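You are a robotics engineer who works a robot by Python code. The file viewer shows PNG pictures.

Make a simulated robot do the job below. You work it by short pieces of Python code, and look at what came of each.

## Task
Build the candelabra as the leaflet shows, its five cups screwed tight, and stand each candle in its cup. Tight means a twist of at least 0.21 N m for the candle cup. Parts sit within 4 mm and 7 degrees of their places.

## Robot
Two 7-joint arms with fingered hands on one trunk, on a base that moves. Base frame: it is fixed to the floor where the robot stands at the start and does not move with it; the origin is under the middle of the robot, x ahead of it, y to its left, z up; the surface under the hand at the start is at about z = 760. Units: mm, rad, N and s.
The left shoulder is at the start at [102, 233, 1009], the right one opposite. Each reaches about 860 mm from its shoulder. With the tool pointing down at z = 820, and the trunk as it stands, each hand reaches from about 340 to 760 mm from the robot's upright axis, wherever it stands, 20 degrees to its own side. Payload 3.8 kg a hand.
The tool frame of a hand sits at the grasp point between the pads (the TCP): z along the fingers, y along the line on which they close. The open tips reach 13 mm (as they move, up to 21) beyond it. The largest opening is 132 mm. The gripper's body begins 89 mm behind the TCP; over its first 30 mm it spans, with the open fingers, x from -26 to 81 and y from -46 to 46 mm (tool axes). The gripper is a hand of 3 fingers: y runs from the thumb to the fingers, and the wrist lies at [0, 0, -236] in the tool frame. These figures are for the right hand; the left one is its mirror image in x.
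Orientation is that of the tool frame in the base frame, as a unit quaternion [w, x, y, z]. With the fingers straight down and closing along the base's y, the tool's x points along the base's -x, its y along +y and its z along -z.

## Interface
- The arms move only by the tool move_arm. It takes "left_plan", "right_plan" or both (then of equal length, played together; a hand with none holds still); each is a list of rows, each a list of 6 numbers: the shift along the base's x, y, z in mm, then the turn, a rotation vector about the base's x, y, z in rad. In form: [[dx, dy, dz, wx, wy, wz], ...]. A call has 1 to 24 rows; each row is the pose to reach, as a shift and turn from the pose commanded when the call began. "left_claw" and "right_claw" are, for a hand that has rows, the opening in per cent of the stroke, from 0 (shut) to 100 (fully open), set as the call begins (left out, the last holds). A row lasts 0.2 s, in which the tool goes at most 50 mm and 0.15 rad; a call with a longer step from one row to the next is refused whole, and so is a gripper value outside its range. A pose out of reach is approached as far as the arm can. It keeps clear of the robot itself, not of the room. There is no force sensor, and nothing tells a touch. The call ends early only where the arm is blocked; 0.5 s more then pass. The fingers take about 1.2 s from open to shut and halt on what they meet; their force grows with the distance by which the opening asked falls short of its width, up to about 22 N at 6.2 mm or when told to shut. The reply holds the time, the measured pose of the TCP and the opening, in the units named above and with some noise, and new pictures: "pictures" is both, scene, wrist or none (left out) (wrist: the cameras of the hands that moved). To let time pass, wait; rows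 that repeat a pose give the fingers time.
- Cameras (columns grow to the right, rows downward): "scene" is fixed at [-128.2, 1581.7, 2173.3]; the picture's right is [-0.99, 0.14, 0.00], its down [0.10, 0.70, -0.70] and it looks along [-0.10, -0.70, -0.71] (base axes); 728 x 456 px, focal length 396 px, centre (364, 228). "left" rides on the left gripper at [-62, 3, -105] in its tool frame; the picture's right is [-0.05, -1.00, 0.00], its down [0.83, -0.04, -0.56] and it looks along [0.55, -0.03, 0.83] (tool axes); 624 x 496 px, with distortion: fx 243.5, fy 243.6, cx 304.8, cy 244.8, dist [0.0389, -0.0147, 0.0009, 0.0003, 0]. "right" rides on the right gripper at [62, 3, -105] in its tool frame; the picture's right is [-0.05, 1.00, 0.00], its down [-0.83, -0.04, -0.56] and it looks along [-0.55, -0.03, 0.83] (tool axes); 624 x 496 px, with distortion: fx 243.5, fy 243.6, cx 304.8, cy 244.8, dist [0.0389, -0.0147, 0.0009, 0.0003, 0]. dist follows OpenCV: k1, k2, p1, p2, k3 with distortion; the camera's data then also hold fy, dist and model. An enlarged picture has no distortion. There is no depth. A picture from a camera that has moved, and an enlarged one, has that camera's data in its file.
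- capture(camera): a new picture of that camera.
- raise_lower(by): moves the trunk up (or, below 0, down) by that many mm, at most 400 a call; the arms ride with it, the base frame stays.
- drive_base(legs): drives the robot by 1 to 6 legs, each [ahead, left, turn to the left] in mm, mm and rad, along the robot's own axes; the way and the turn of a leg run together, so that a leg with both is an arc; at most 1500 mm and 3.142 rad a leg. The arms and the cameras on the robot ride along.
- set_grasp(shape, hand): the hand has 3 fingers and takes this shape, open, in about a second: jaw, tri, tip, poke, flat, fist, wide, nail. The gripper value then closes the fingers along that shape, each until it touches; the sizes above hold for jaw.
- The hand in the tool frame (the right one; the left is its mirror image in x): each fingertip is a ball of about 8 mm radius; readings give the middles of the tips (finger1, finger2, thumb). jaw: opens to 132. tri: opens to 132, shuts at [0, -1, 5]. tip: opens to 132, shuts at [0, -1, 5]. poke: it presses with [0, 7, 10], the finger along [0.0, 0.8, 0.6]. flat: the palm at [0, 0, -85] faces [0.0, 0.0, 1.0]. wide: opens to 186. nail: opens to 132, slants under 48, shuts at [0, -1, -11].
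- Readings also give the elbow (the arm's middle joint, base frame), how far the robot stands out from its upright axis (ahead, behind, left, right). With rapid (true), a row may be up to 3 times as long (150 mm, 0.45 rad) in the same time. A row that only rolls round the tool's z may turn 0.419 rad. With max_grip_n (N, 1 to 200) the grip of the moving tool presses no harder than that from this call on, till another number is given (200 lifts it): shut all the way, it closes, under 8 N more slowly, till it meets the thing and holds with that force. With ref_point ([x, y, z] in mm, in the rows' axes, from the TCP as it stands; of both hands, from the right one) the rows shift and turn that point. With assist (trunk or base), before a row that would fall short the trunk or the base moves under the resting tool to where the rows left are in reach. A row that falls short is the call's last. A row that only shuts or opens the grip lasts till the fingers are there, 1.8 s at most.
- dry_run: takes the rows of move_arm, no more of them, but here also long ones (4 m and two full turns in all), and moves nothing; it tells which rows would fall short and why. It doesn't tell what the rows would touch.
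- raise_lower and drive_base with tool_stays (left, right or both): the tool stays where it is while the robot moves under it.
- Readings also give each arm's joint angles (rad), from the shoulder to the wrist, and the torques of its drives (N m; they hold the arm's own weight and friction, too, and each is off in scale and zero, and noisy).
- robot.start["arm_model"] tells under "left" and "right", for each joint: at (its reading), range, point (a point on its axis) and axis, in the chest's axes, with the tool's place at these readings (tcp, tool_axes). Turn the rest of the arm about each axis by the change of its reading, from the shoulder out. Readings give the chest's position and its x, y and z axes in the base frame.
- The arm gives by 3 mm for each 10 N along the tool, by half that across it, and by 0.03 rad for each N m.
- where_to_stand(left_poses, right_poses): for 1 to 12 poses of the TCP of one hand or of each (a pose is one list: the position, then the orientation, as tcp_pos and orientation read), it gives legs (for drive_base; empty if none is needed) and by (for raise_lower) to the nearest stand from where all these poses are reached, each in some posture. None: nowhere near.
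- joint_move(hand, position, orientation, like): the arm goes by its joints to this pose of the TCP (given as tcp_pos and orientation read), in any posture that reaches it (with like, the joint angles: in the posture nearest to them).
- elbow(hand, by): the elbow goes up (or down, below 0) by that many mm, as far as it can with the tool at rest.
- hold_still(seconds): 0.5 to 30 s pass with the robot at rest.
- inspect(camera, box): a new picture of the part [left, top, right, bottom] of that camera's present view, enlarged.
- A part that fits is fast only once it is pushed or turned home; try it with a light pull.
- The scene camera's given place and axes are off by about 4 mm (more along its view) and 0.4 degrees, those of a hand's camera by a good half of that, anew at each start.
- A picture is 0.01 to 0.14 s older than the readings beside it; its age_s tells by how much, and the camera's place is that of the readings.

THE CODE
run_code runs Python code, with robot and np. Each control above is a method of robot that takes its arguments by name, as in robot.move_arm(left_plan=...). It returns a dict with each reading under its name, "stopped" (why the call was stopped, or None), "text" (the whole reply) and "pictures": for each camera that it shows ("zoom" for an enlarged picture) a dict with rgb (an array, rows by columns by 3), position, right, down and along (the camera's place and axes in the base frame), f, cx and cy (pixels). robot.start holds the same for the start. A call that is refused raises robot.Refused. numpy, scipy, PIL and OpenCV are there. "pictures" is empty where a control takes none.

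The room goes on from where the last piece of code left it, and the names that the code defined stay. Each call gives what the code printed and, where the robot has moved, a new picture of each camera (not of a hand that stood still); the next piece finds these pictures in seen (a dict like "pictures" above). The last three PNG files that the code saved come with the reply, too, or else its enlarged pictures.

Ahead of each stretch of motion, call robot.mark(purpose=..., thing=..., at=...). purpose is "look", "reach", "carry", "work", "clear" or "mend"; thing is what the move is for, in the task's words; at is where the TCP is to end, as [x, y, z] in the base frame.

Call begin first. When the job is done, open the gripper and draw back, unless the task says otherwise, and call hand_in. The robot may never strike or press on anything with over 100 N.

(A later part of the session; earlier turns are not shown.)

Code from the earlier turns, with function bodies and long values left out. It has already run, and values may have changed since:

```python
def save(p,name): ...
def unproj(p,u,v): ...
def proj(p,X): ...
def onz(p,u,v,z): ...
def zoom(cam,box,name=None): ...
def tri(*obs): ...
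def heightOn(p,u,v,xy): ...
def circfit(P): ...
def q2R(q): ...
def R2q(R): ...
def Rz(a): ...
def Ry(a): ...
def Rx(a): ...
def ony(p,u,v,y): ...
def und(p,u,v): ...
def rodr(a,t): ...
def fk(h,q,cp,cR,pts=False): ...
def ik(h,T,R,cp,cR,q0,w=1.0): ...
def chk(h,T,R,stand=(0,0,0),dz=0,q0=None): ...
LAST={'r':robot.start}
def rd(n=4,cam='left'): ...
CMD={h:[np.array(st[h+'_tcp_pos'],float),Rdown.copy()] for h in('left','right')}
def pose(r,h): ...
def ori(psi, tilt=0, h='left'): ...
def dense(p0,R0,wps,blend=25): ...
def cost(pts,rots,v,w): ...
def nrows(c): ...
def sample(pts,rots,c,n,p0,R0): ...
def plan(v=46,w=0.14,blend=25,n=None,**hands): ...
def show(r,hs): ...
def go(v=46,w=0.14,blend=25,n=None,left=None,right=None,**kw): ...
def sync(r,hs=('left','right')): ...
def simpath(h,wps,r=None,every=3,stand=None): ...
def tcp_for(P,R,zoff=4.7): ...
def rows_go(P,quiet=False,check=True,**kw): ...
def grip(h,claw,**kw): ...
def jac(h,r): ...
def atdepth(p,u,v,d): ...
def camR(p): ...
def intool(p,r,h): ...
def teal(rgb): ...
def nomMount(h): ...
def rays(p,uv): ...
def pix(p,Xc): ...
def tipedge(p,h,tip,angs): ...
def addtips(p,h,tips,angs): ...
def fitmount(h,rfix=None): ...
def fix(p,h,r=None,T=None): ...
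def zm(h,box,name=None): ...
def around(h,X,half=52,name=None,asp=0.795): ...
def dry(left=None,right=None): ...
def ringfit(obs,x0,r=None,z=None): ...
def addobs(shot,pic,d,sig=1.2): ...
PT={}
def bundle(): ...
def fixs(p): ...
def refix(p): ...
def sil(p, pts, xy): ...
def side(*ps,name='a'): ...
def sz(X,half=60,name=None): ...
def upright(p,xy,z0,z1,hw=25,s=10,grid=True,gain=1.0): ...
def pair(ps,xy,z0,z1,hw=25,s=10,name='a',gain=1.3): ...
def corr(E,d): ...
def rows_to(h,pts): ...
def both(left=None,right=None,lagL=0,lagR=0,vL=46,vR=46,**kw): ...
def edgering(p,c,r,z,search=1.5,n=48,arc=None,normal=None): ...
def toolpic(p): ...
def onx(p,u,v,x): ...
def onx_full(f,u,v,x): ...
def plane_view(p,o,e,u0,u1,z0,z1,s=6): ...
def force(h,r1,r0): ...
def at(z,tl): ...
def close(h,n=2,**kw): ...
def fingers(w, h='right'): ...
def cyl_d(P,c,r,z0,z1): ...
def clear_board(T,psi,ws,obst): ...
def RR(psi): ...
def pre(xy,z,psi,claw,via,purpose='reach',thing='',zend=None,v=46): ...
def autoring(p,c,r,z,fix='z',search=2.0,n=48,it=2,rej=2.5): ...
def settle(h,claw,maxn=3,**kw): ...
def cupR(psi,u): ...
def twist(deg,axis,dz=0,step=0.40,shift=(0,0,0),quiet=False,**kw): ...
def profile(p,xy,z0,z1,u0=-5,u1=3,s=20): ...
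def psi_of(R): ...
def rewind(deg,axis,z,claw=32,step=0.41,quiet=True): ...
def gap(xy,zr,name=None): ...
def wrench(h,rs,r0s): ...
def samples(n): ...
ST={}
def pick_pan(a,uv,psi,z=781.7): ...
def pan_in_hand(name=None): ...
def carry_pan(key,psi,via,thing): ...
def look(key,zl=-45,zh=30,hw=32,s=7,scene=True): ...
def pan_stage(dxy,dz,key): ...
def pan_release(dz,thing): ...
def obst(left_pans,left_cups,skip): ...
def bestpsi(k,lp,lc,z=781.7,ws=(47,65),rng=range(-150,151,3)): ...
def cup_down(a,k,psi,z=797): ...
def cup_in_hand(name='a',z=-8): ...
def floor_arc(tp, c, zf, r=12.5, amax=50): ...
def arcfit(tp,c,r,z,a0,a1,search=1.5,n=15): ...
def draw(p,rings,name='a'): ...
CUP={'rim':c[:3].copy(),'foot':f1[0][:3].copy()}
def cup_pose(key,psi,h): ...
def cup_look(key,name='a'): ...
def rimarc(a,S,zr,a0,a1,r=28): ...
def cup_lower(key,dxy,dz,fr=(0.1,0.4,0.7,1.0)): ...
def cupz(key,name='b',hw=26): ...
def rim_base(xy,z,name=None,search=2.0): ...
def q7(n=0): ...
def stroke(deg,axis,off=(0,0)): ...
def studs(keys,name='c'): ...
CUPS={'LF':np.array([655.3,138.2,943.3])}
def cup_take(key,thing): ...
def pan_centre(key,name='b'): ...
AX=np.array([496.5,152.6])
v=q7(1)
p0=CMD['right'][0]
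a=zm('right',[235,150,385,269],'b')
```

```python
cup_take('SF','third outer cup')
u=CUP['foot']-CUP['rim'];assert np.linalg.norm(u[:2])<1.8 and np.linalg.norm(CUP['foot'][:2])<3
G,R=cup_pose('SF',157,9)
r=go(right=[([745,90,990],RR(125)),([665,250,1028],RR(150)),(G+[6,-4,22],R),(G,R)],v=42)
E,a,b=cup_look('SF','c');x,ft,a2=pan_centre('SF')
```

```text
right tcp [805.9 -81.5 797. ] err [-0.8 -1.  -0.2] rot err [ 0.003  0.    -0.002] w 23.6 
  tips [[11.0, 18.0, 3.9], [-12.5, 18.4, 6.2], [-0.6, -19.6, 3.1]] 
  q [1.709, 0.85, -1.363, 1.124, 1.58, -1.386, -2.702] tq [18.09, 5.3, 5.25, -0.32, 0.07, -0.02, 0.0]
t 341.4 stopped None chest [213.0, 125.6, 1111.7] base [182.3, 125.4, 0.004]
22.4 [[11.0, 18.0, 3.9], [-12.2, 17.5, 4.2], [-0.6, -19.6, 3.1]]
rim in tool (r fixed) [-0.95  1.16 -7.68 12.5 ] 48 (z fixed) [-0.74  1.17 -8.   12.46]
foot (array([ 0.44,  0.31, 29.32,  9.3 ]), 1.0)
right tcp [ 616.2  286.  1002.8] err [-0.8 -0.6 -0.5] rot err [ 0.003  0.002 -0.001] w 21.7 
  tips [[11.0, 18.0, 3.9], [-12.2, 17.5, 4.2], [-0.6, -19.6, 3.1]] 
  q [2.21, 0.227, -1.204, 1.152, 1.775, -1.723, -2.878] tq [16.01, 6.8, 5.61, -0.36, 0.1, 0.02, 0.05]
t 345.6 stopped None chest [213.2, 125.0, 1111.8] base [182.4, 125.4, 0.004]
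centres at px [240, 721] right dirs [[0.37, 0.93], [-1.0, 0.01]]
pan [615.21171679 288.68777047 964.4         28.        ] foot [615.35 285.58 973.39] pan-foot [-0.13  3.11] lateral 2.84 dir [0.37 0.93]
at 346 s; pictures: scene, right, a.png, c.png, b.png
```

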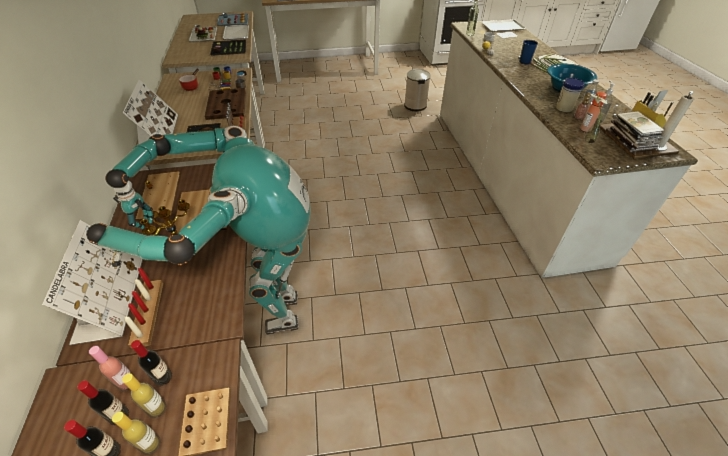

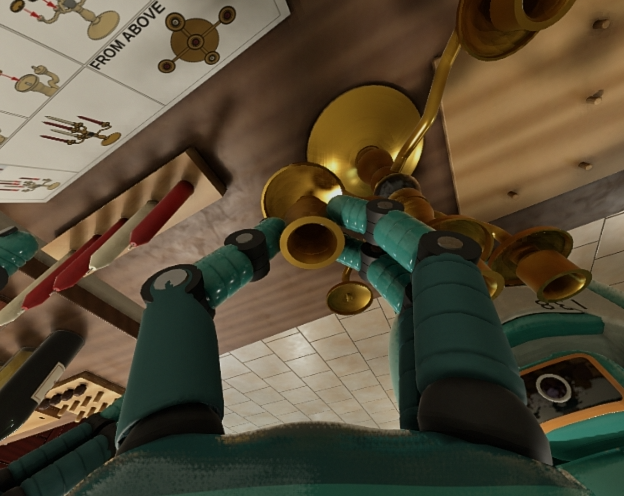

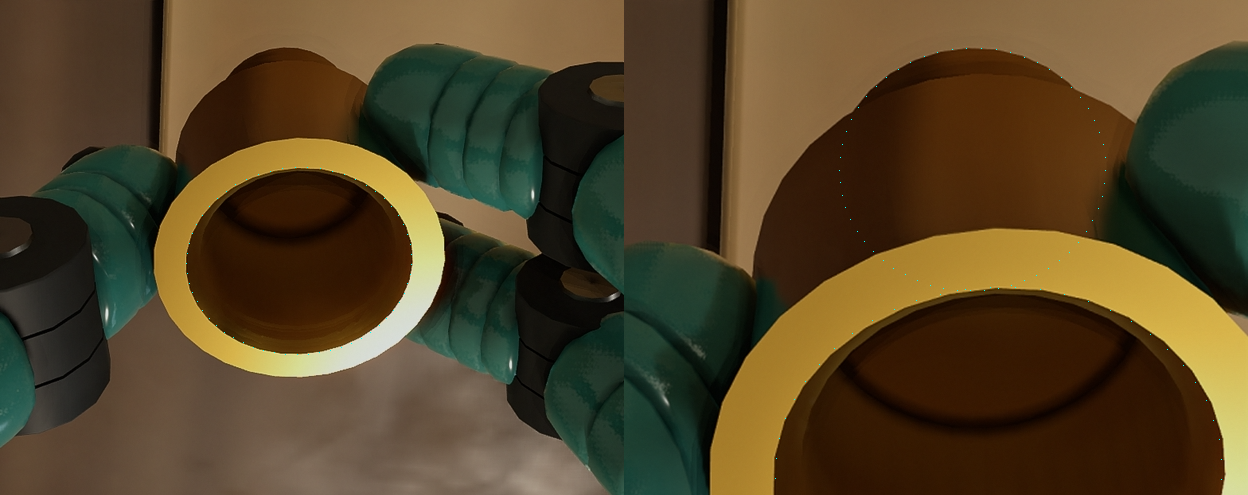

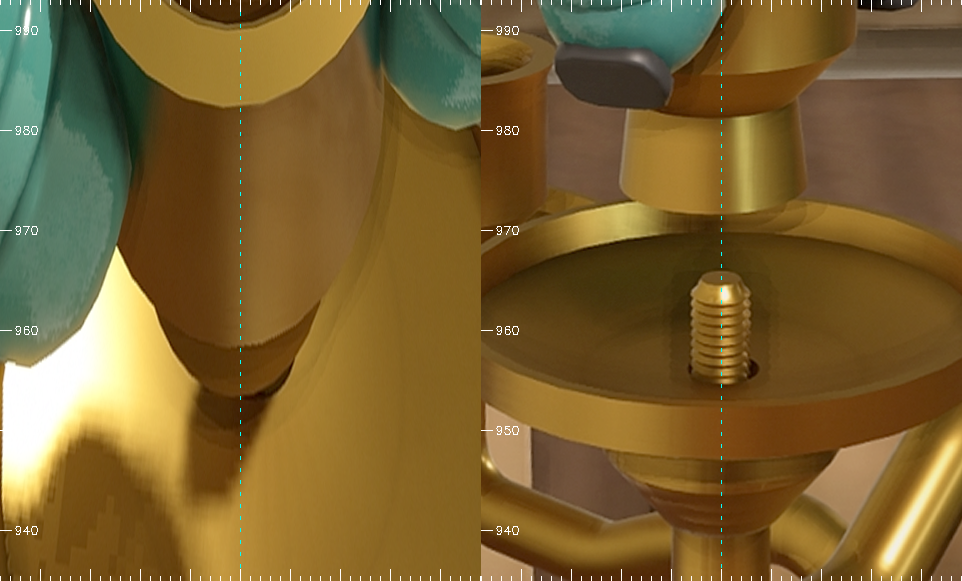

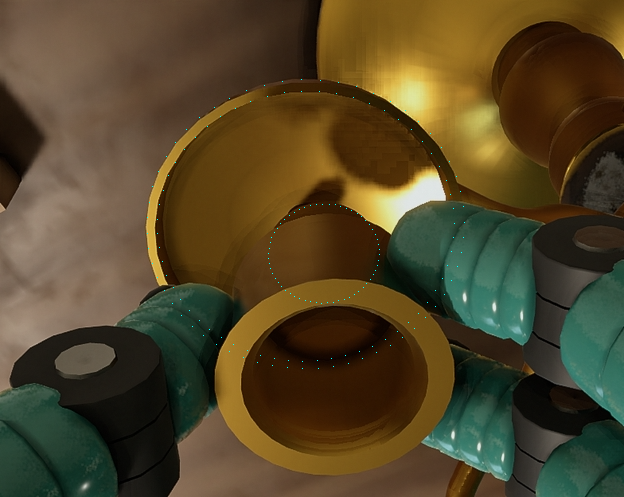

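```python
d=corr(E,[2.8,0.7])[:2];ST['SF'][:2]=ft[:2]+d;print(d,ST['SF'])
E,a,b=cup_lower('SF',d,13.8,fr=(0.08,0.3,0.56,0.8,1.0))
```

```text
[-0.66246908  3.27773562] [614.68259967 288.85457054 965.        ]
right tcp [617.8 288.8 988.7] err [ 1.5 -1.1 -0.8] rot err [ 0.003  0.002 -0.004] w 21.0 
  tips [[12.5, 18.3, 4.9], [-12.2, 17.5, 4.2], [0.3, -19.2, 4.5]] 
  q [2.201, 0.22, -1.234, 1.159, 1.777, -1.691, -2.875] tq [17.15, 6.6, 5.83, -0.87, -0.03, 0.13, 0.03]
t 347.1 stopped None chest [213.1, 125.1, 1111.4] base [182.3, 125.4, 0.004]
force [0.6 0.5 1.6]
rim in tool (r fixed) [-2.6   0.46 -5.27 12.5 ] 36 (z fixed) [-0.98  0.72 -8.   12.42]
foot [615.22683477 288.33028782 959.71224312]
centres at px [240, 721] right dirs [[0.37, 0.93], [-1.0, 0.02]]
at 347 s; pictures: scene, right, a.png
```

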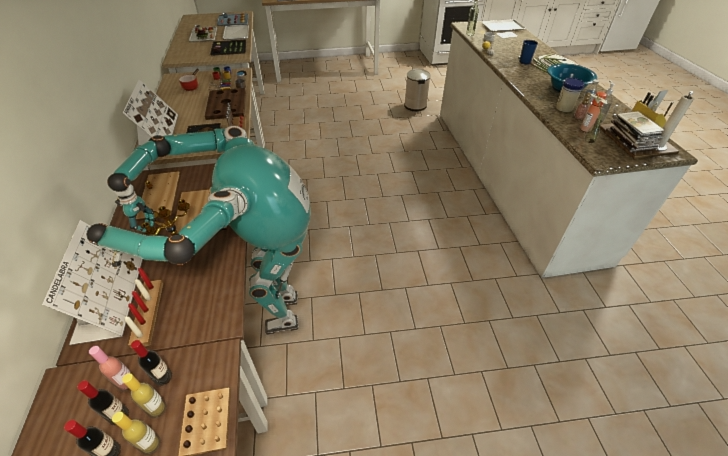

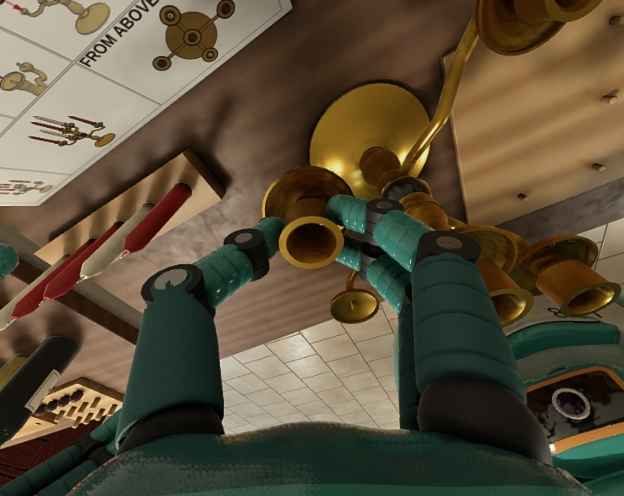

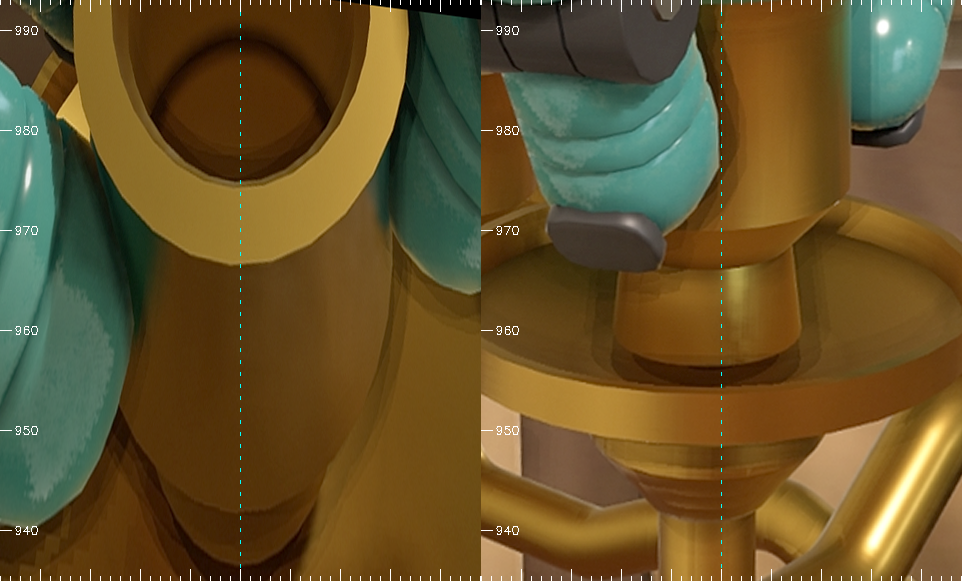

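```python
AX=np.array([615.5,288.6]);ST['SF'][:2]=AX
robot.mark(purpose='work',thing='third outer cup',at=[615.5,288.6,984.0])
b0=cupz('SF')
ax=(CMD['right'][0]+CMD['right'][1]@CUP['foot'])[:2];print(ax)
sh=np.r_[(AX-ax)*0.5,-0.5];ax=ax+sh[:2]
r=twist(-328,ax,dz=-1.0,shift=sh);b1=cupz('SF')
r=grip('right',32);x_a,ct,h=rim_base(AX,995.5)
r=rewind(328,AX,986.0,quiet=False);x_b,ct,h=rim_base(AX,995.5,'a');b2=cupz('SF')
save(np.hstack([upright(x,ST['SF'][:2],940,1005,26,9,gain=1.3)[0] for x in (b0,b1,b2)]),'b.png')
```

```text
[615.29924771 289.21550608]
right tcp [613.7 289.7 988.4] err [-2.2 -0.3  0.4] rot err [-0.005  0.004 -0.003] w 20.9 
  tips [[11.9, 17.1, 4.6], [-12.2, 17.5, 4.2], [0.3, -19.2, 4.5]] 
  q [2.534, 0.216, -1.787, 1.138, 2.318, -1.375, 2.681] tq [16.18, 9.3, 4.29, -5.56, -0.4, 0.34, 0.04]
t 350.5 stopped None chest [211.9, 125.7, 1112.6] base [182.3, 125.5, 0.004]
right tcp [615.6 289.4 987.8] err [-0.3 -0.6 -0.2] rot err [-0.005  0.004 -0.001] w 42.2 
  tips [[11.7, 27.9, 5.3], [-11.1, 28.3, 5.0], [0.2, -30.3, 4.2]] 
  q [2.534, 0.216, -1.785, 1.133, 2.318, -1.381, 2.676] tq [15.21, 7.47, 3.6, -2.8, 0.08, -0.02, 0.06]
t 351.7 stopped None chest [211.9, 125.8, 1112.6] base [182.3, 125.4, 0.004]
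rim base [614.41 288.67 995.5   12.33] 41 [614.64 288.58 995.5   16.02] 43 in tool [-1.62  0.71 -7.35]
right tcp [616.3 288.3 986. ] err [ 0.3 -1.5  0. ] rot err [-0.002  0.002  0.001] w 42.5 
  tips [[12.0, 28.6, 4.8], [-11.1, 28.3, 5.0], [0.2, -30.3, 4.2]] 
  q [2.199, 0.23, -1.243, 1.211, 1.742, -1.67, -2.841] tq [16.5, 6.57, 5.12, -0.47, 0.0, 0.06, 0.08]
t 355.0 stopped None chest [212.8, 126.4, 1110.3] base [182.3, 125.5, 0.004]
rim base [614.49 289.04 995.5   12.61] 42 [614.51 289.01 995.5   16.2 ] 48 in tool [-1.3   0.54 -9.38]
at 355 s; pictures: scene, right, a.png, b.png
```

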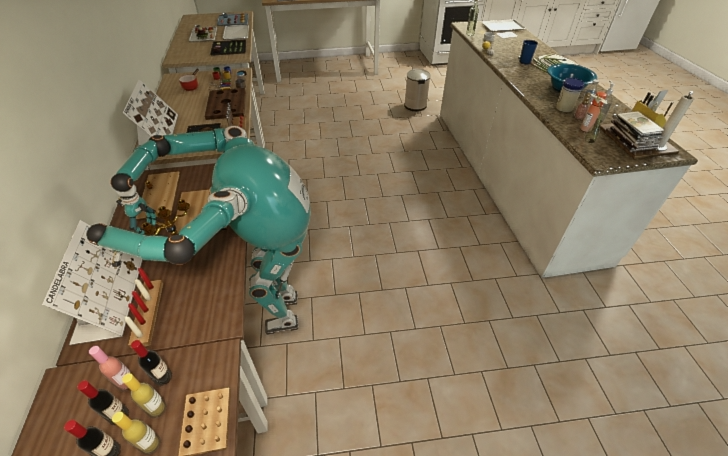

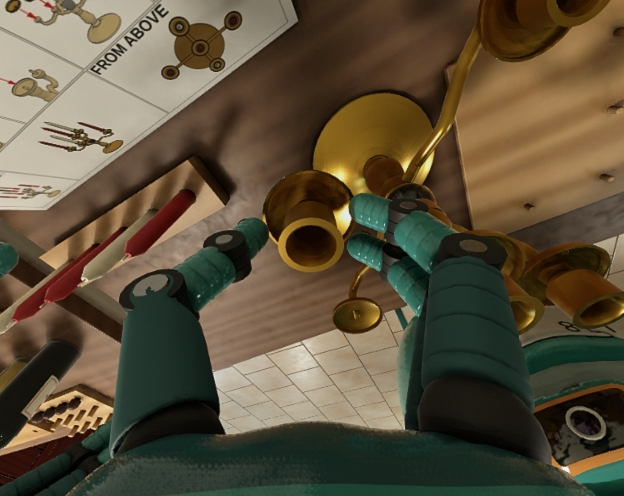

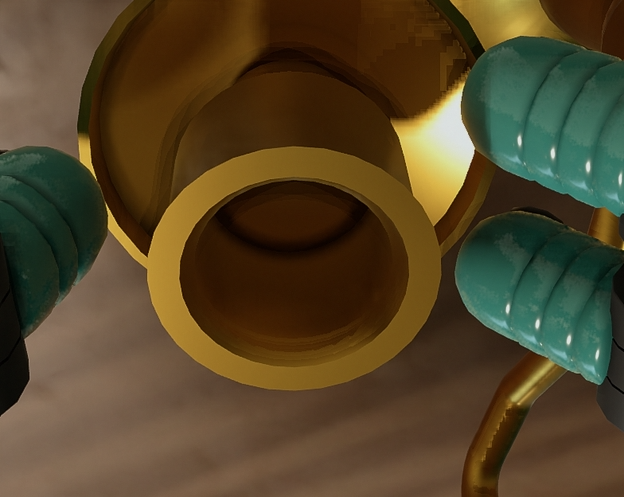

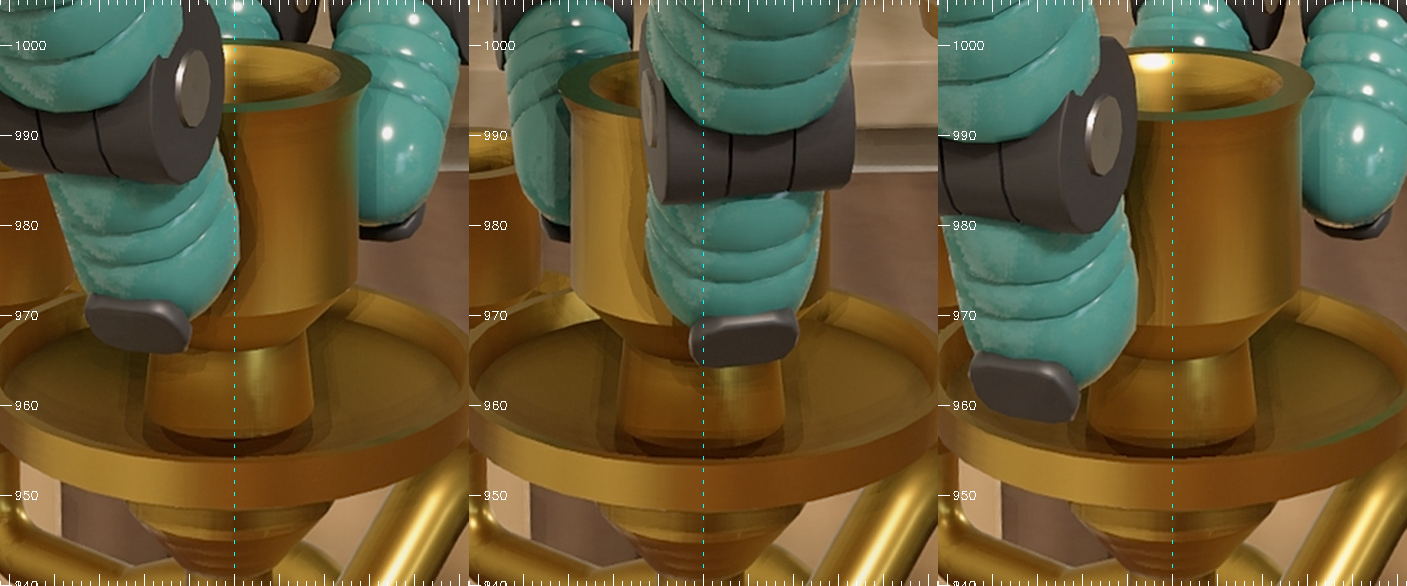

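```python
AX=np.array([614.8,288.8])
r=stroke(-328,AX)
r=grip('right',32);r=rewind(328,AX,985.2);rim_base(AX,994.7)
r=stroke(-328,AX);print('q7 torque',r['right_joint torques'][6])
b3=cupz('SF')
if r['right_joint torques'][6]<0.15:
    r=grip('right',32);r=rewind(328,AX,984.3);rim_base(AX,993.8)
    r=stroke(-150,AX,off=(0.5,0));v=q7(1);print('q7',v,np.mean(v))
b4=cupz('SF')
save(np.hstack([upright(x,ST['SF'][:2],940,1005,26,9,gain=1.3)[0] for x in (b2,b3,b4)]),'b.png')
```

```text
right tcp [616.5 288.5 985.7] err [ 0.5 -1.3 -0.3] rot err [-0.002  0.002 -0.001] w 22.8 
  tips [[12.0, 18.7, 5.2], [-12.1, 18.6, 5.3], [-0.5, -18.7, 3.8]] 
  q [2.201, 0.23, -1.243, 1.211, 1.742, -1.669, -2.84] tq [16.51, 5.7, 5.47, -0.92, 0.03, -0.15, -0.04]
t 356.3 stopped None chest [213.1, 126.4, 1110.2] base [182.3, 125.4, 0.005]
right tcp [615.3 290.  984.1] err [ 0.7 -0.1 -1. ] rot err [-0.002  0.004  0.001] w 22.3 
  tips [[12.1, 17.2, 4.0], [-12.5, 18.5, 3.6], [0.1, -18.5, 4.2]] 
  q [2.567, 0.253, -1.794, 1.216, 2.302, -1.309, 2.714] tq [17.54, 9.07, 4.85, -4.21, 0.48, -0.08, 0.01]
t 360.3 stopped None chest [214.4, 124.0, 1106.9] base [182.3, 125.4, 0.004]
right tcp [615.7 289.9 984.3] err [ 1.1 -0.2 -0.8] rot err [-0.     0.004  0.001] w 42.4 
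  tips [[12.6, 29.5, 4.2], [-12.0, 29.5, 4.7], [-0.1, -30.5, 3.7]] 
  q [2.567, 0.253, -1.794, 1.215, 2.302, -1.311, 2.712] tq [15.35, 7.72, 4.33, -4.05, 0.0, 0.04, 0.0]
t 362.0 stopped None chest [214.0, 124.0, 1106.9] base [182.3, 125.4, 0.004]
rim base [615.21 289.25 994.7   12.46] 43 [615.27 289.21 994.7   16.02] 47 in tool [ -0.45   0.7  -10.05]
right tcp [616.2 289.5 983.9] err [ 0.9 -0.5 -1.3] rot err [-0.     0.008 -0.003] w 21.0 
  tips [[11.7, 17.8, 4.6], [-11.9, 17.4, 4.9], [-0.1, -18.9, 3.8]] 
  q [2.203, 0.23, -1.244, 1.21, 1.747, -1.669, -2.84] tq [16.47, 5.68, 5.24, -1.02, 0.01, 0.0, 0.03]
t 366.7 stopped None chest [213.8, 124.1, 1110.8] base [182.3, 125.4, 0.004]
right tcp [614.5 289.4 984.2] err [-0.1 -0.7 -0.1] rot err [-0.008 -0.001  0.003] w 21.1 
  tips [[11.6, 16.2, 4.8], [-11.9, 17.4, 4.9], [0.5, -19.5, 2.6]] 
  q [2.534, 0.25, -1.768, 1.211, 2.265, -1.325, 2.726] tq [17.87, 9.25, 5.28, -4.46, 0.21, -0.13, -0.03]
t 370.9 stopped None chest [212.2, 124.6, 1111.0] base [182.3, 125.4, 0.004]
q7 torque -0.03
right tcp [615.5 289.6 984.7] err [ 0.9 -0.5  0.4] rot err [-0.004  0.004 -0.   ] w 41.6 
  tips [[11.9, 29.1, 5.5], [-11.8, 28.9, 4.9], [-0.3, -30.7, 3.8]] 
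  q [2.534, 0.25, -1.768, 1.211, 2.265, -1.325, 2.726] tq [15.13, 7.53, 3.84, -3.62, 0.04, 0.16, 0.0]
t 372.7 stopped None chest [212.1, 124.6, 1111.0] base [182.3, 125.4, 0.004]
rim base [614.93 288.96 993.8   12.57] 42 [615.   288.93 993.8   16.16] 48 in tool [-0.44  1.13 -9.08]
right tcp [615.3 289.  983.5] err [-0.  -1.  -0.8] rot err [-0.004  0.003  0.001] w 22.0 
  tips [[12.7, 18.4, 5.4], [-12.6, 17.0, 4.8], [-0.7, -19.1, 3.7]] 
  q [2.176, 0.223, -1.225, 1.213, 1.719, -1.679, -2.838] tq [16.61, 5.7, 5.78, -1.06, -0.14, 0.11, -0.01]
t 377.3 stopped None chest [211.8, 124.9, 1113.7] base [182.3, 125.4, 0.004]
right tcp [615.5 286.5 983.1] err [ 0.  -1.1 -0.8] rot err [ 0.004 -0.004  0.004] w 21.5 
  tips [[12.0, 17.6, 5.7], [-12.6, 17.0, 4.8], [-0.7, -19.1, 3.7]] 
  q [2.295, 0.271, -1.405, 1.239, 1.888, -1.543, -0.244] tq [17.3, 7.61, 6.33, -2.34, -0.15, 0.41, 0.15]
t 379.1 stopped None chest [213.1, 124.5, 1111.7] base [182.3, 125.5, 0.005]
q7 [0.15, 0.18] 0.16499999999999998
at 380 s; pictures: scene, right, b.png
```

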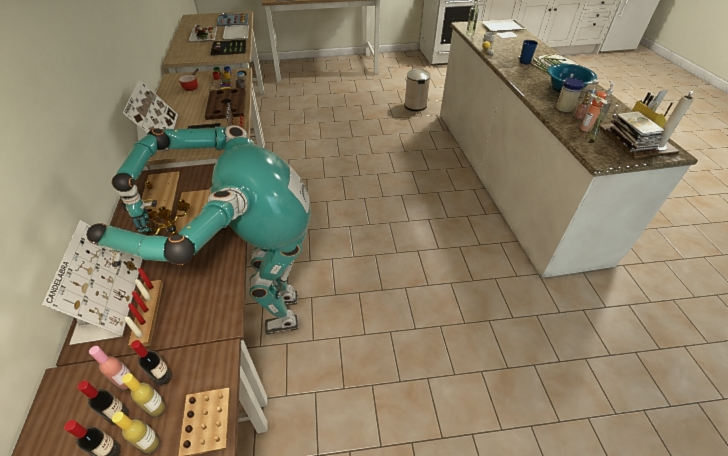

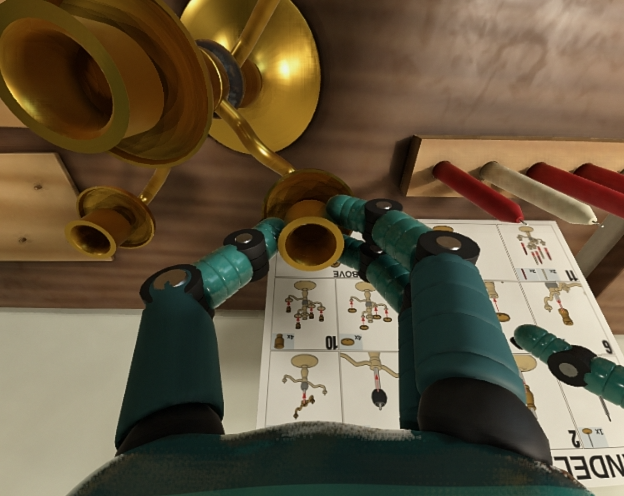

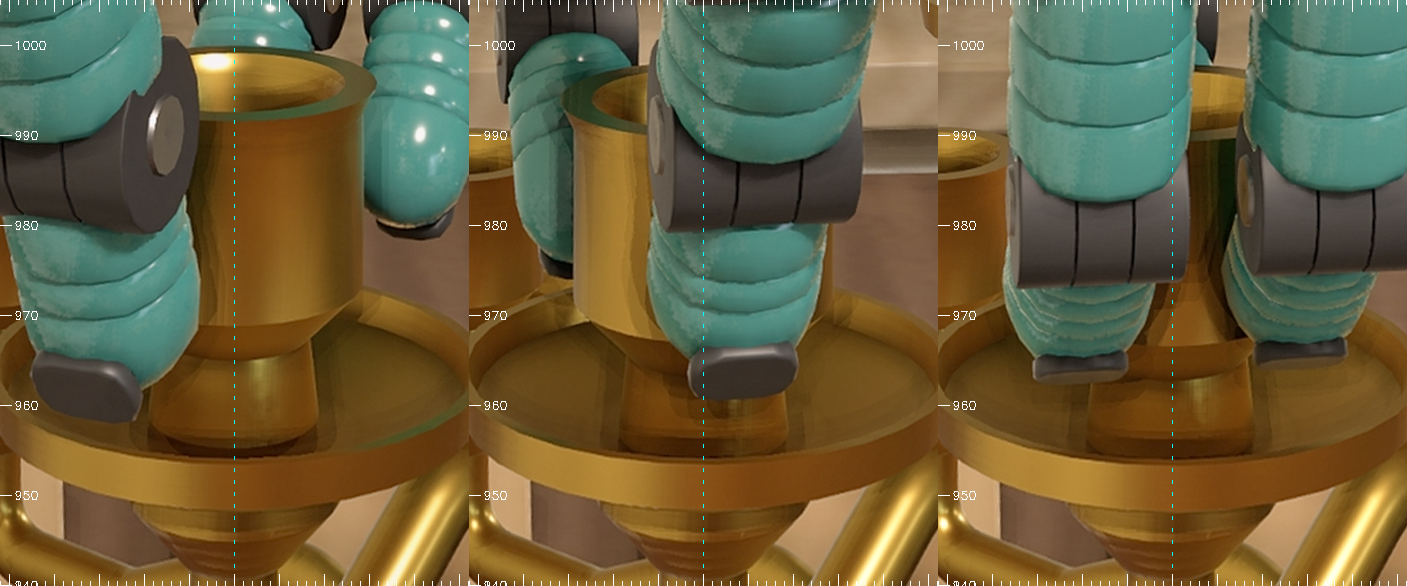

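```python
CV=[zm('right',[400,110,624,288],'b')]
r=twist(-45,AX,dz=0,step=0.21,shift=(0,0.3,0));v=q7(2);print('q7',v,np.mean(v))
```

```text
right tcp [614.9 286.5 983.6] err [ 0.3 -1.2 -0.3] rot err [ 0.002 -0.005  0.01 ] w 22.0 
  tips [[12.0, 15.9, 4.5], [-12.6, 17.0, 4.8], [-0.7, -19.1, 3.7]] 
  q [2.354, 0.278, -1.477, 1.241, 1.963, -1.497, 0.522] tq [17.7, 8.19, 5.98, -2.89, 0.02, 0.37, 0.38]
t 381.0 stopped None chest [213.4, 126.9, 1109.3] base [182.3, 125.4, 0.005]
q7 [0.38, 0.32, 0.31] 0.33666666666666667
at 382 s; pictures: scene, right, b.png
```

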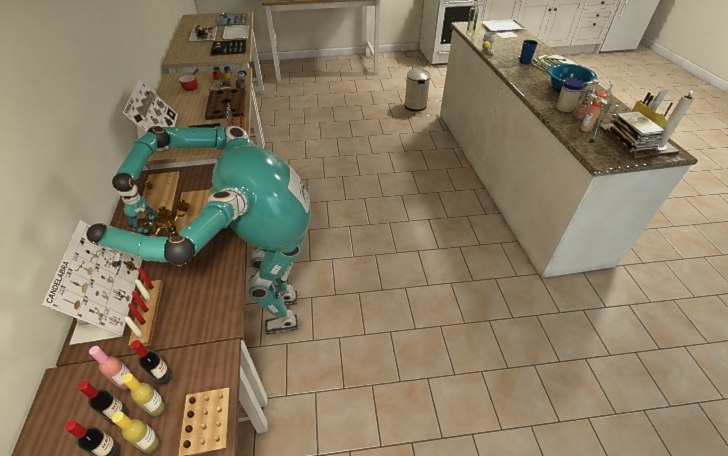

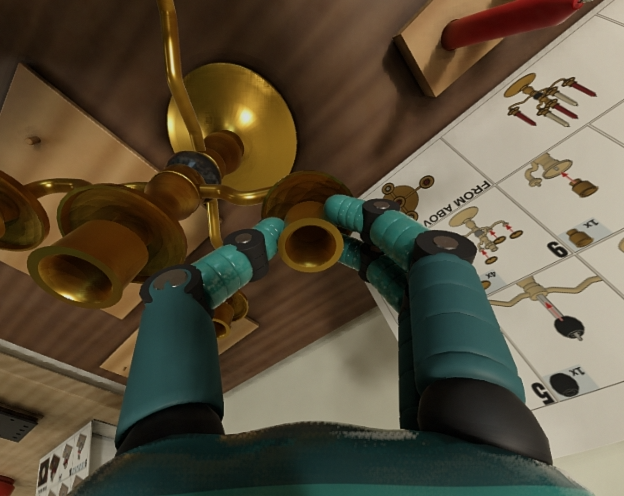

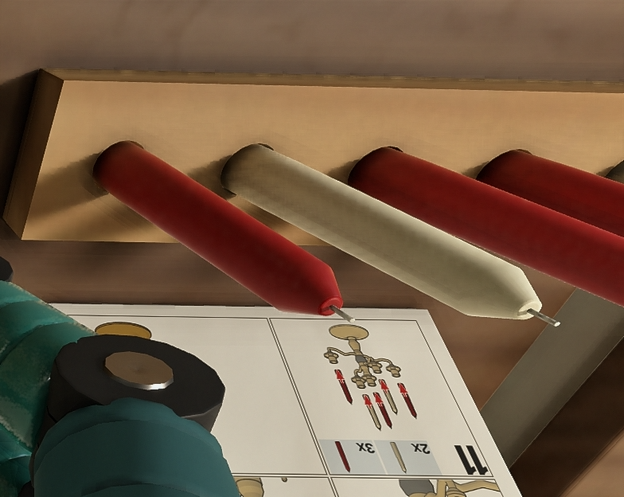

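```python
robot.mark(purpose='clear',thing='third outer cup',at=[615.0,288.5,1025.0])
r=grip('right',33);x_,ct,h=rim_base(AX,993.4);CUPS['SF']=x_[:3].copy()
CV.append(zm('right',[420,0,624,162],'a'))
lf=zm('right',[495,58,605,145],'b')
studs(['LN'])
```

```text
right tcp [614.6 287.3 983.6] err [-0.  -0.4 -0.3] rot err [-0.002 -0.006 -0.001] w 42.9 
  tips [[12.2, 29.0, 4.6], [-12.4, 28.8, 6.1], [0.5, -31.2, 4.1]] 
  q [2.356, 0.278, -1.477, 1.237, 1.965, -1.499, 0.531] tq [16.21, 6.29, 5.47, -1.93, 0.09, 0.07, 0.0]
t 383.1 stopped None chest [213.2, 127.1, 1109.4] base [182.3, 125.4, 0.004]
rim base [615.29 289.48 993.4   13.04] 26 [615.59 289.66 993.4   15.66] 21 in tool [ 0.38  2.65 -8.83]
LN [-0.84  0.55]
at 383 s; pictures: scene, right, a.png, b.png, c.png
```

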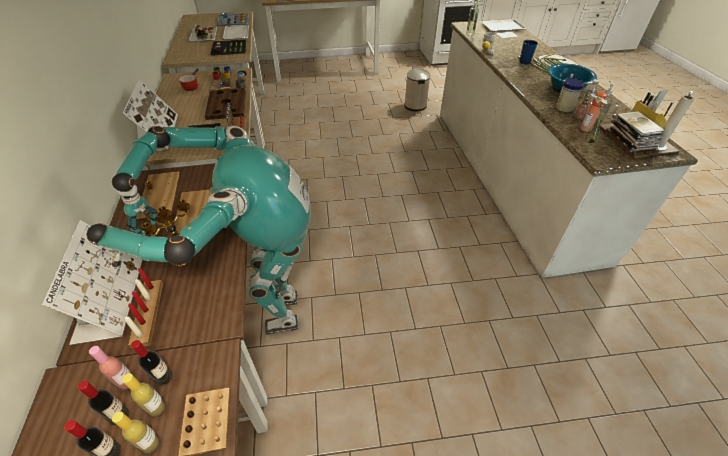

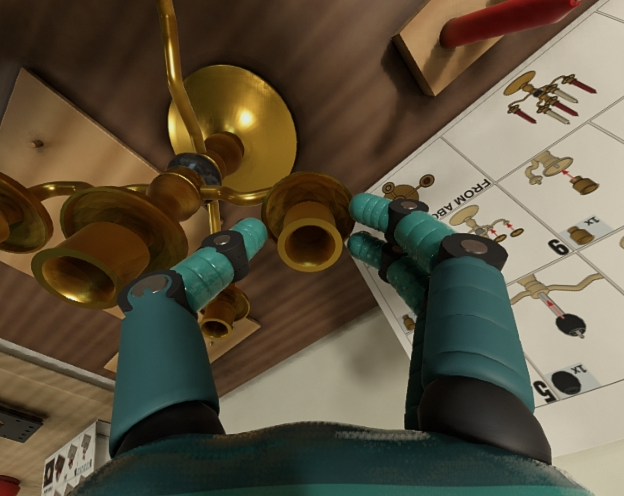

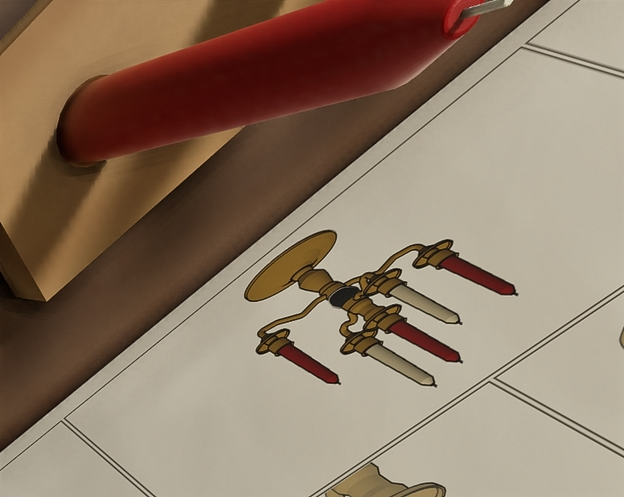

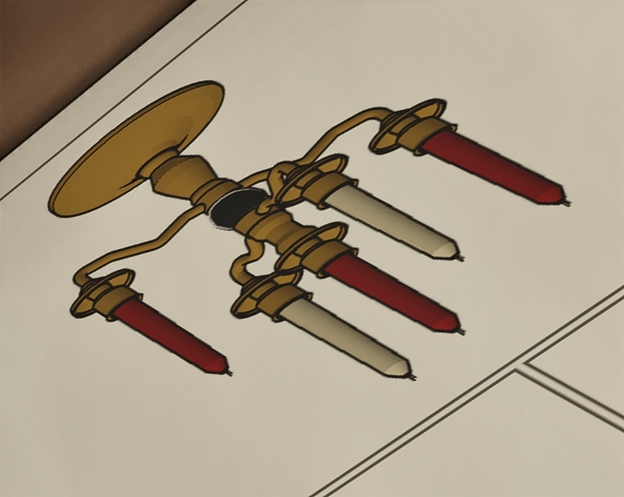

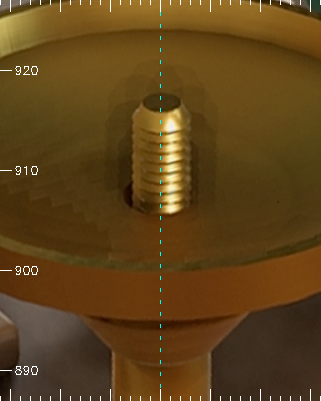

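```python
ST['LN'][:2]+=np.array([-0.55,-0.84])*2.0;print(ST['LN'])
p0=CMD['right'][0]
r=go(right=[(p0+[0,0,24],None)],v=30,quiet=True)
r=pre(PT['cE'],835,62,33,[(p0+[4,-2,42],None),([672,240,1028],RR(-28)),([735,60,1000],RR(0))],thing='last cup',zend=797)
a=zm('right',[235,150,385,269],'b')
c,h,tp=cup_down(a,'cE',62);show(LAST['r'],['right'])
```

```text
[457.0515139  304.08764337 915.        ]
right tcp [ 806.2 -258.2  834.9] err [-0.4 -0.5 -0.1] rot err [0.006 0.006 0.   ] w 43.0 
  tips [[12.2, 29.0, 4.6], [-11.2, 29.9, 6.4], [0.5, -31.2, 4.1]] 
  q [1.709, 1.124, -1.407, 1.016, 1.716, -1.401, -2.391] tq [16.76, 7.65, 4.73, -0.67, 0.02, 0.08, -0.05]
t 387.4 stopped None chest [212.9, 124.0, 1111.3] base [182.3, 125.4, 0.004]
cup [ 806.25 -257.54  805.     12.57]
rim in tool (r fixed) [ 0.07  1.68 -7.79 12.5 ] 46 (z fixed) [ 0.21  1.68 -8.   12.48]
right tcp [ 807.5 -257.7  797.9] err [-0.4  0.4  1. ] rot err [0.006 0.006 0.   ] w 43.0 
  tips [[12.2, 29.0, 4.6], [-11.2, 29.9, 6.4], [0.5, -31.2, 4.1]] 
  q [1.679, 1.093, -1.452, 0.979, 1.733, -1.33, -2.407] tq [16.39, 7.6, 4.57, -1.67, 0.03, 0.04, 0.06]
t 388.6 stopped None chest [213.2, 125.3, 1108.6] base [182.3, 125.4, 0.004]
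at 389 s; pictures: scene, right, b.png, a.png
```

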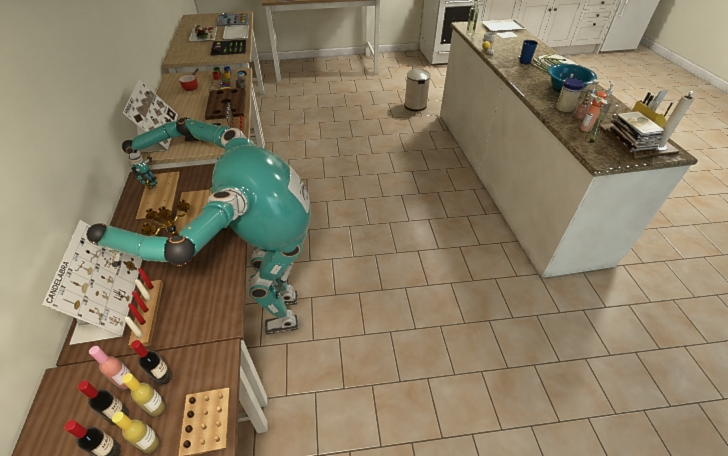

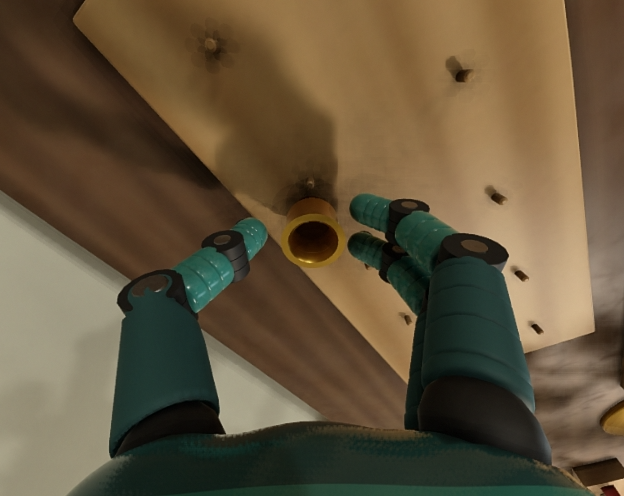

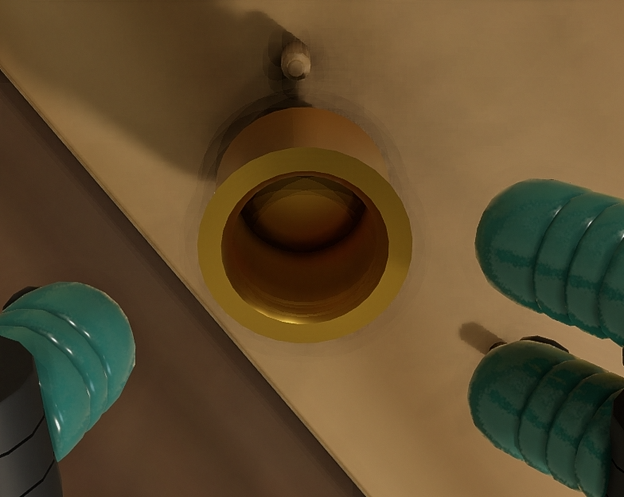

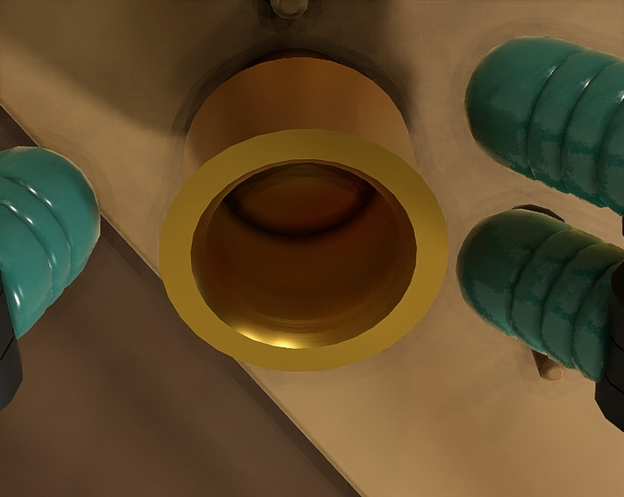

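```python
cup_take('LN','last cup')
u=CUP['foot']-CUP['rim'];assert np.linalg.norm(u[:2])<1.8 and np.linalg.norm(CUP['foot'][:2])<3
G,R=cup_pose('LN',181,9)
r=go(right=[([665,-120,955],RR(95)),([455,85,1042],RR(145)),([434,225,1025],RR(170)),(G+[-3,-8,26],R),(G,R)],v=44)
E,a,b=cup_look('LN','c');x,ft,a2=pan_centre('LN')
```

```text
right tcp [ 807.6 -258.1  797.6] err [-0.3  0.   0.7] rot err [0.002 0.004 0.   ] w 20.8 
  tips [[12.9, 18.3, 5.4], [-11.5, 17.6, 5.4], [-0.2, -18.9, 3.6]] 
  q [1.679, 1.093, -1.452, 0.979, 1.733, -1.328, -2.407] tq [16.83, 6.63, 4.66, -1.53, 0.08, -0.02, -0.08]
t 390.1 stopped None chest [213.2, 125.2, 1108.6] base [182.3, 125.4, 0.004]
20.4 [[12.9, 18.3, 5.4], [-11.9, 16.9, 5.3], [-0.2, -18.9, 3.6]]
rim in tool (r fixed) [-0.64  1.11 -7.4  12.5 ] 39 (z fixed) [-0.24  1.1  -8.   12.43]
foot (array([ 0.04,  0.43, 29.6 ,  9.3 ]), 0.9)
right tcp [456.9 304.4 954.6] err [-0.6 -0.7  1. ] rot err [-0.003  0.006  0.005] w 20.8 
  tips [[12.9, 18.3, 5.4], [-11.9, 16.9, 5.3], [-0.2, -18.9, 3.6]] 
  q [2.281, 0.166, -1.295, 1.627, 1.84, -1.524, -2.786] tq [12.73, 6.39, 5.85, -1.43, -0.01, 0.08, 0.03]
t 395.5 stopped None chest [213.3, 125.0, 1108.1] base [182.3, 125.4, 0.004]
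centres at px [240, 721] right dirs [[-0.05, 1.0], [-0.84, 0.55]]
pan [456.5515139  305.08764337 914.4         28.        ] foot [456.04 303.84 925.22] pan-foot [0.51 1.25] lateral 1.22 dir [-0.05  1.  ]
at 395 s; pictures: scene, right, a.png, c.png, b.png
```

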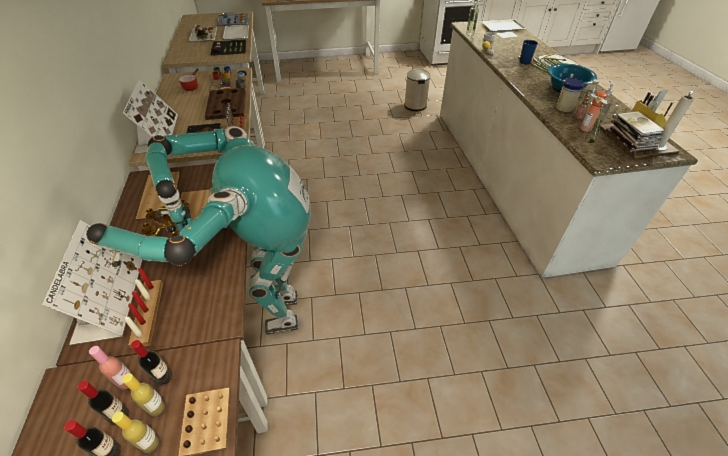

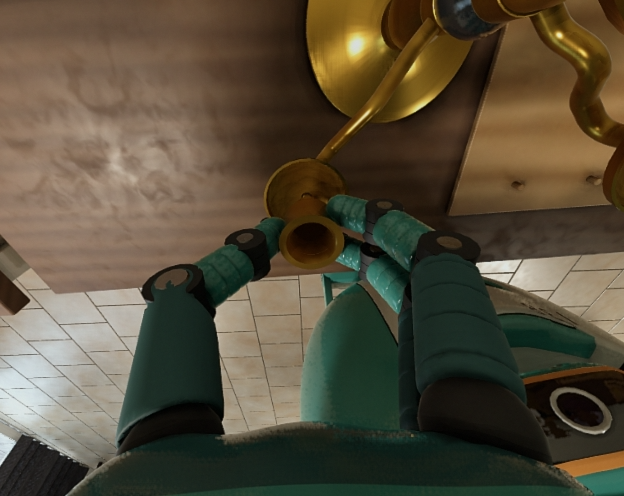

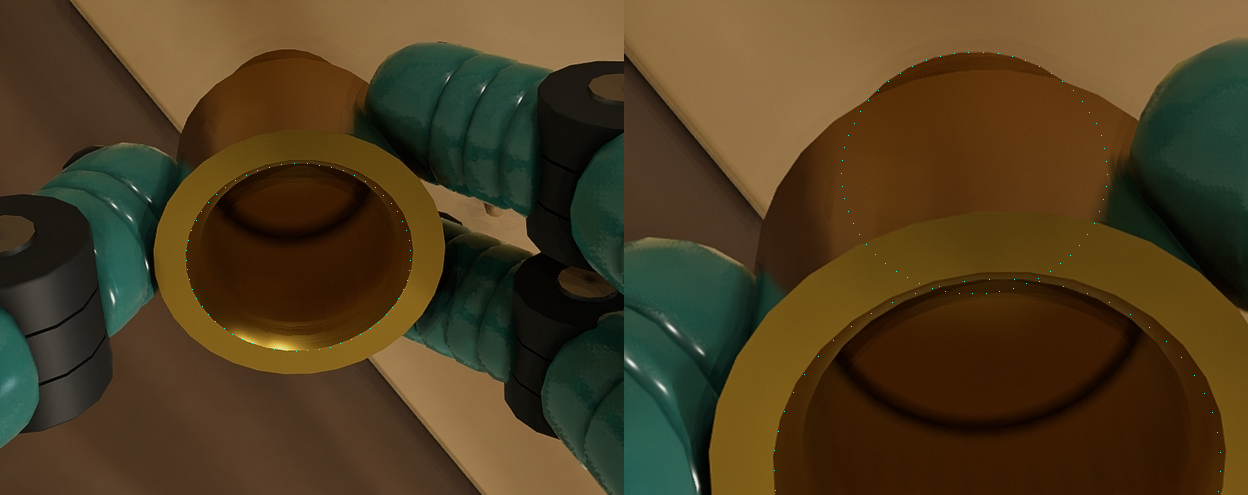

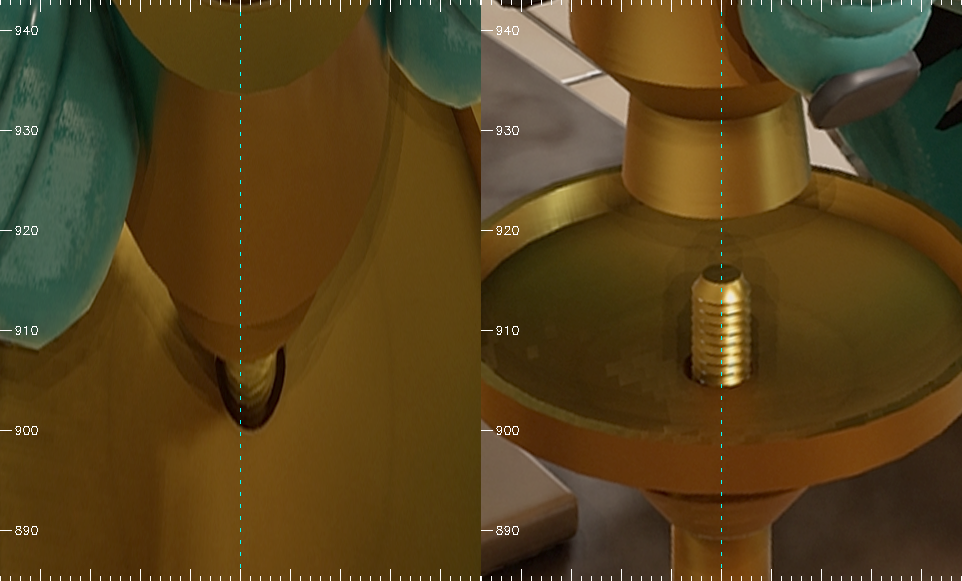

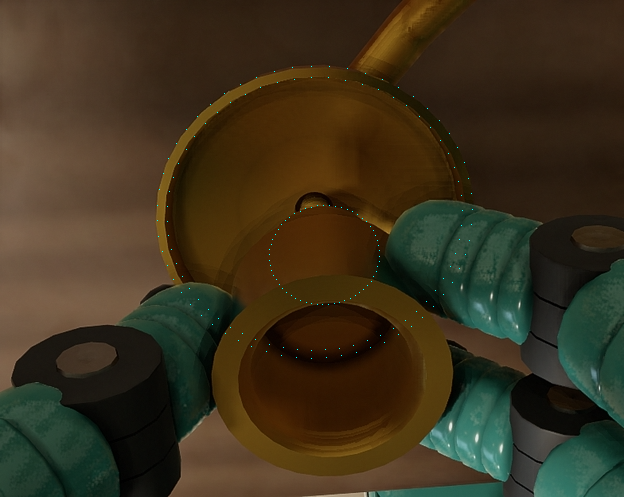

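```python
d=corr(E,[1.2,0.5])[:2];ST['LN'][:2]=ft[:2]+d;print(d,ST['LN'])
E,a,b=cup_lower('LN',d,15.3,fr=(0.12,0.38,0.62,0.82,1.0))
```

```text
[0.19603167 1.21198675] [456.23335918 305.05432268 915.        ]
right tcp [457.9 305.3 943.1] err [ 0.2 -1.   4.8] rot err [0.003 0.004 0.   ] w 21.3 
  tips [[12.1, 16.9, 4.3], [-11.9, 16.9, 5.3], [-0.2, -17.6, 2.8]] 
  q [2.26, 0.159, -1.311, 1.63, 1.813, -1.508, -2.782] tq [10.59, 3.62, 3.47, -0.76, 0.22, 0.15, 0.0]
t 396.9 stopped None chest [213.1, 125.0, 1108.2] base [182.3, 125.4, 0.004]
force [-1.3 -0.1 -8.6]
rim in tool (r fixed) [-0.59  0.65 -9.05 12.5 ] 37 (z fixed) [-1.31  0.71 -8.   12.67]
foot [457.25361401 304.84822032 913.31644607]
centres at px [240, 721] right dirs [[-0.04, 1.0], [-0.83, 0.55]]
at 397 s; pictures: scene, right, a.png
```

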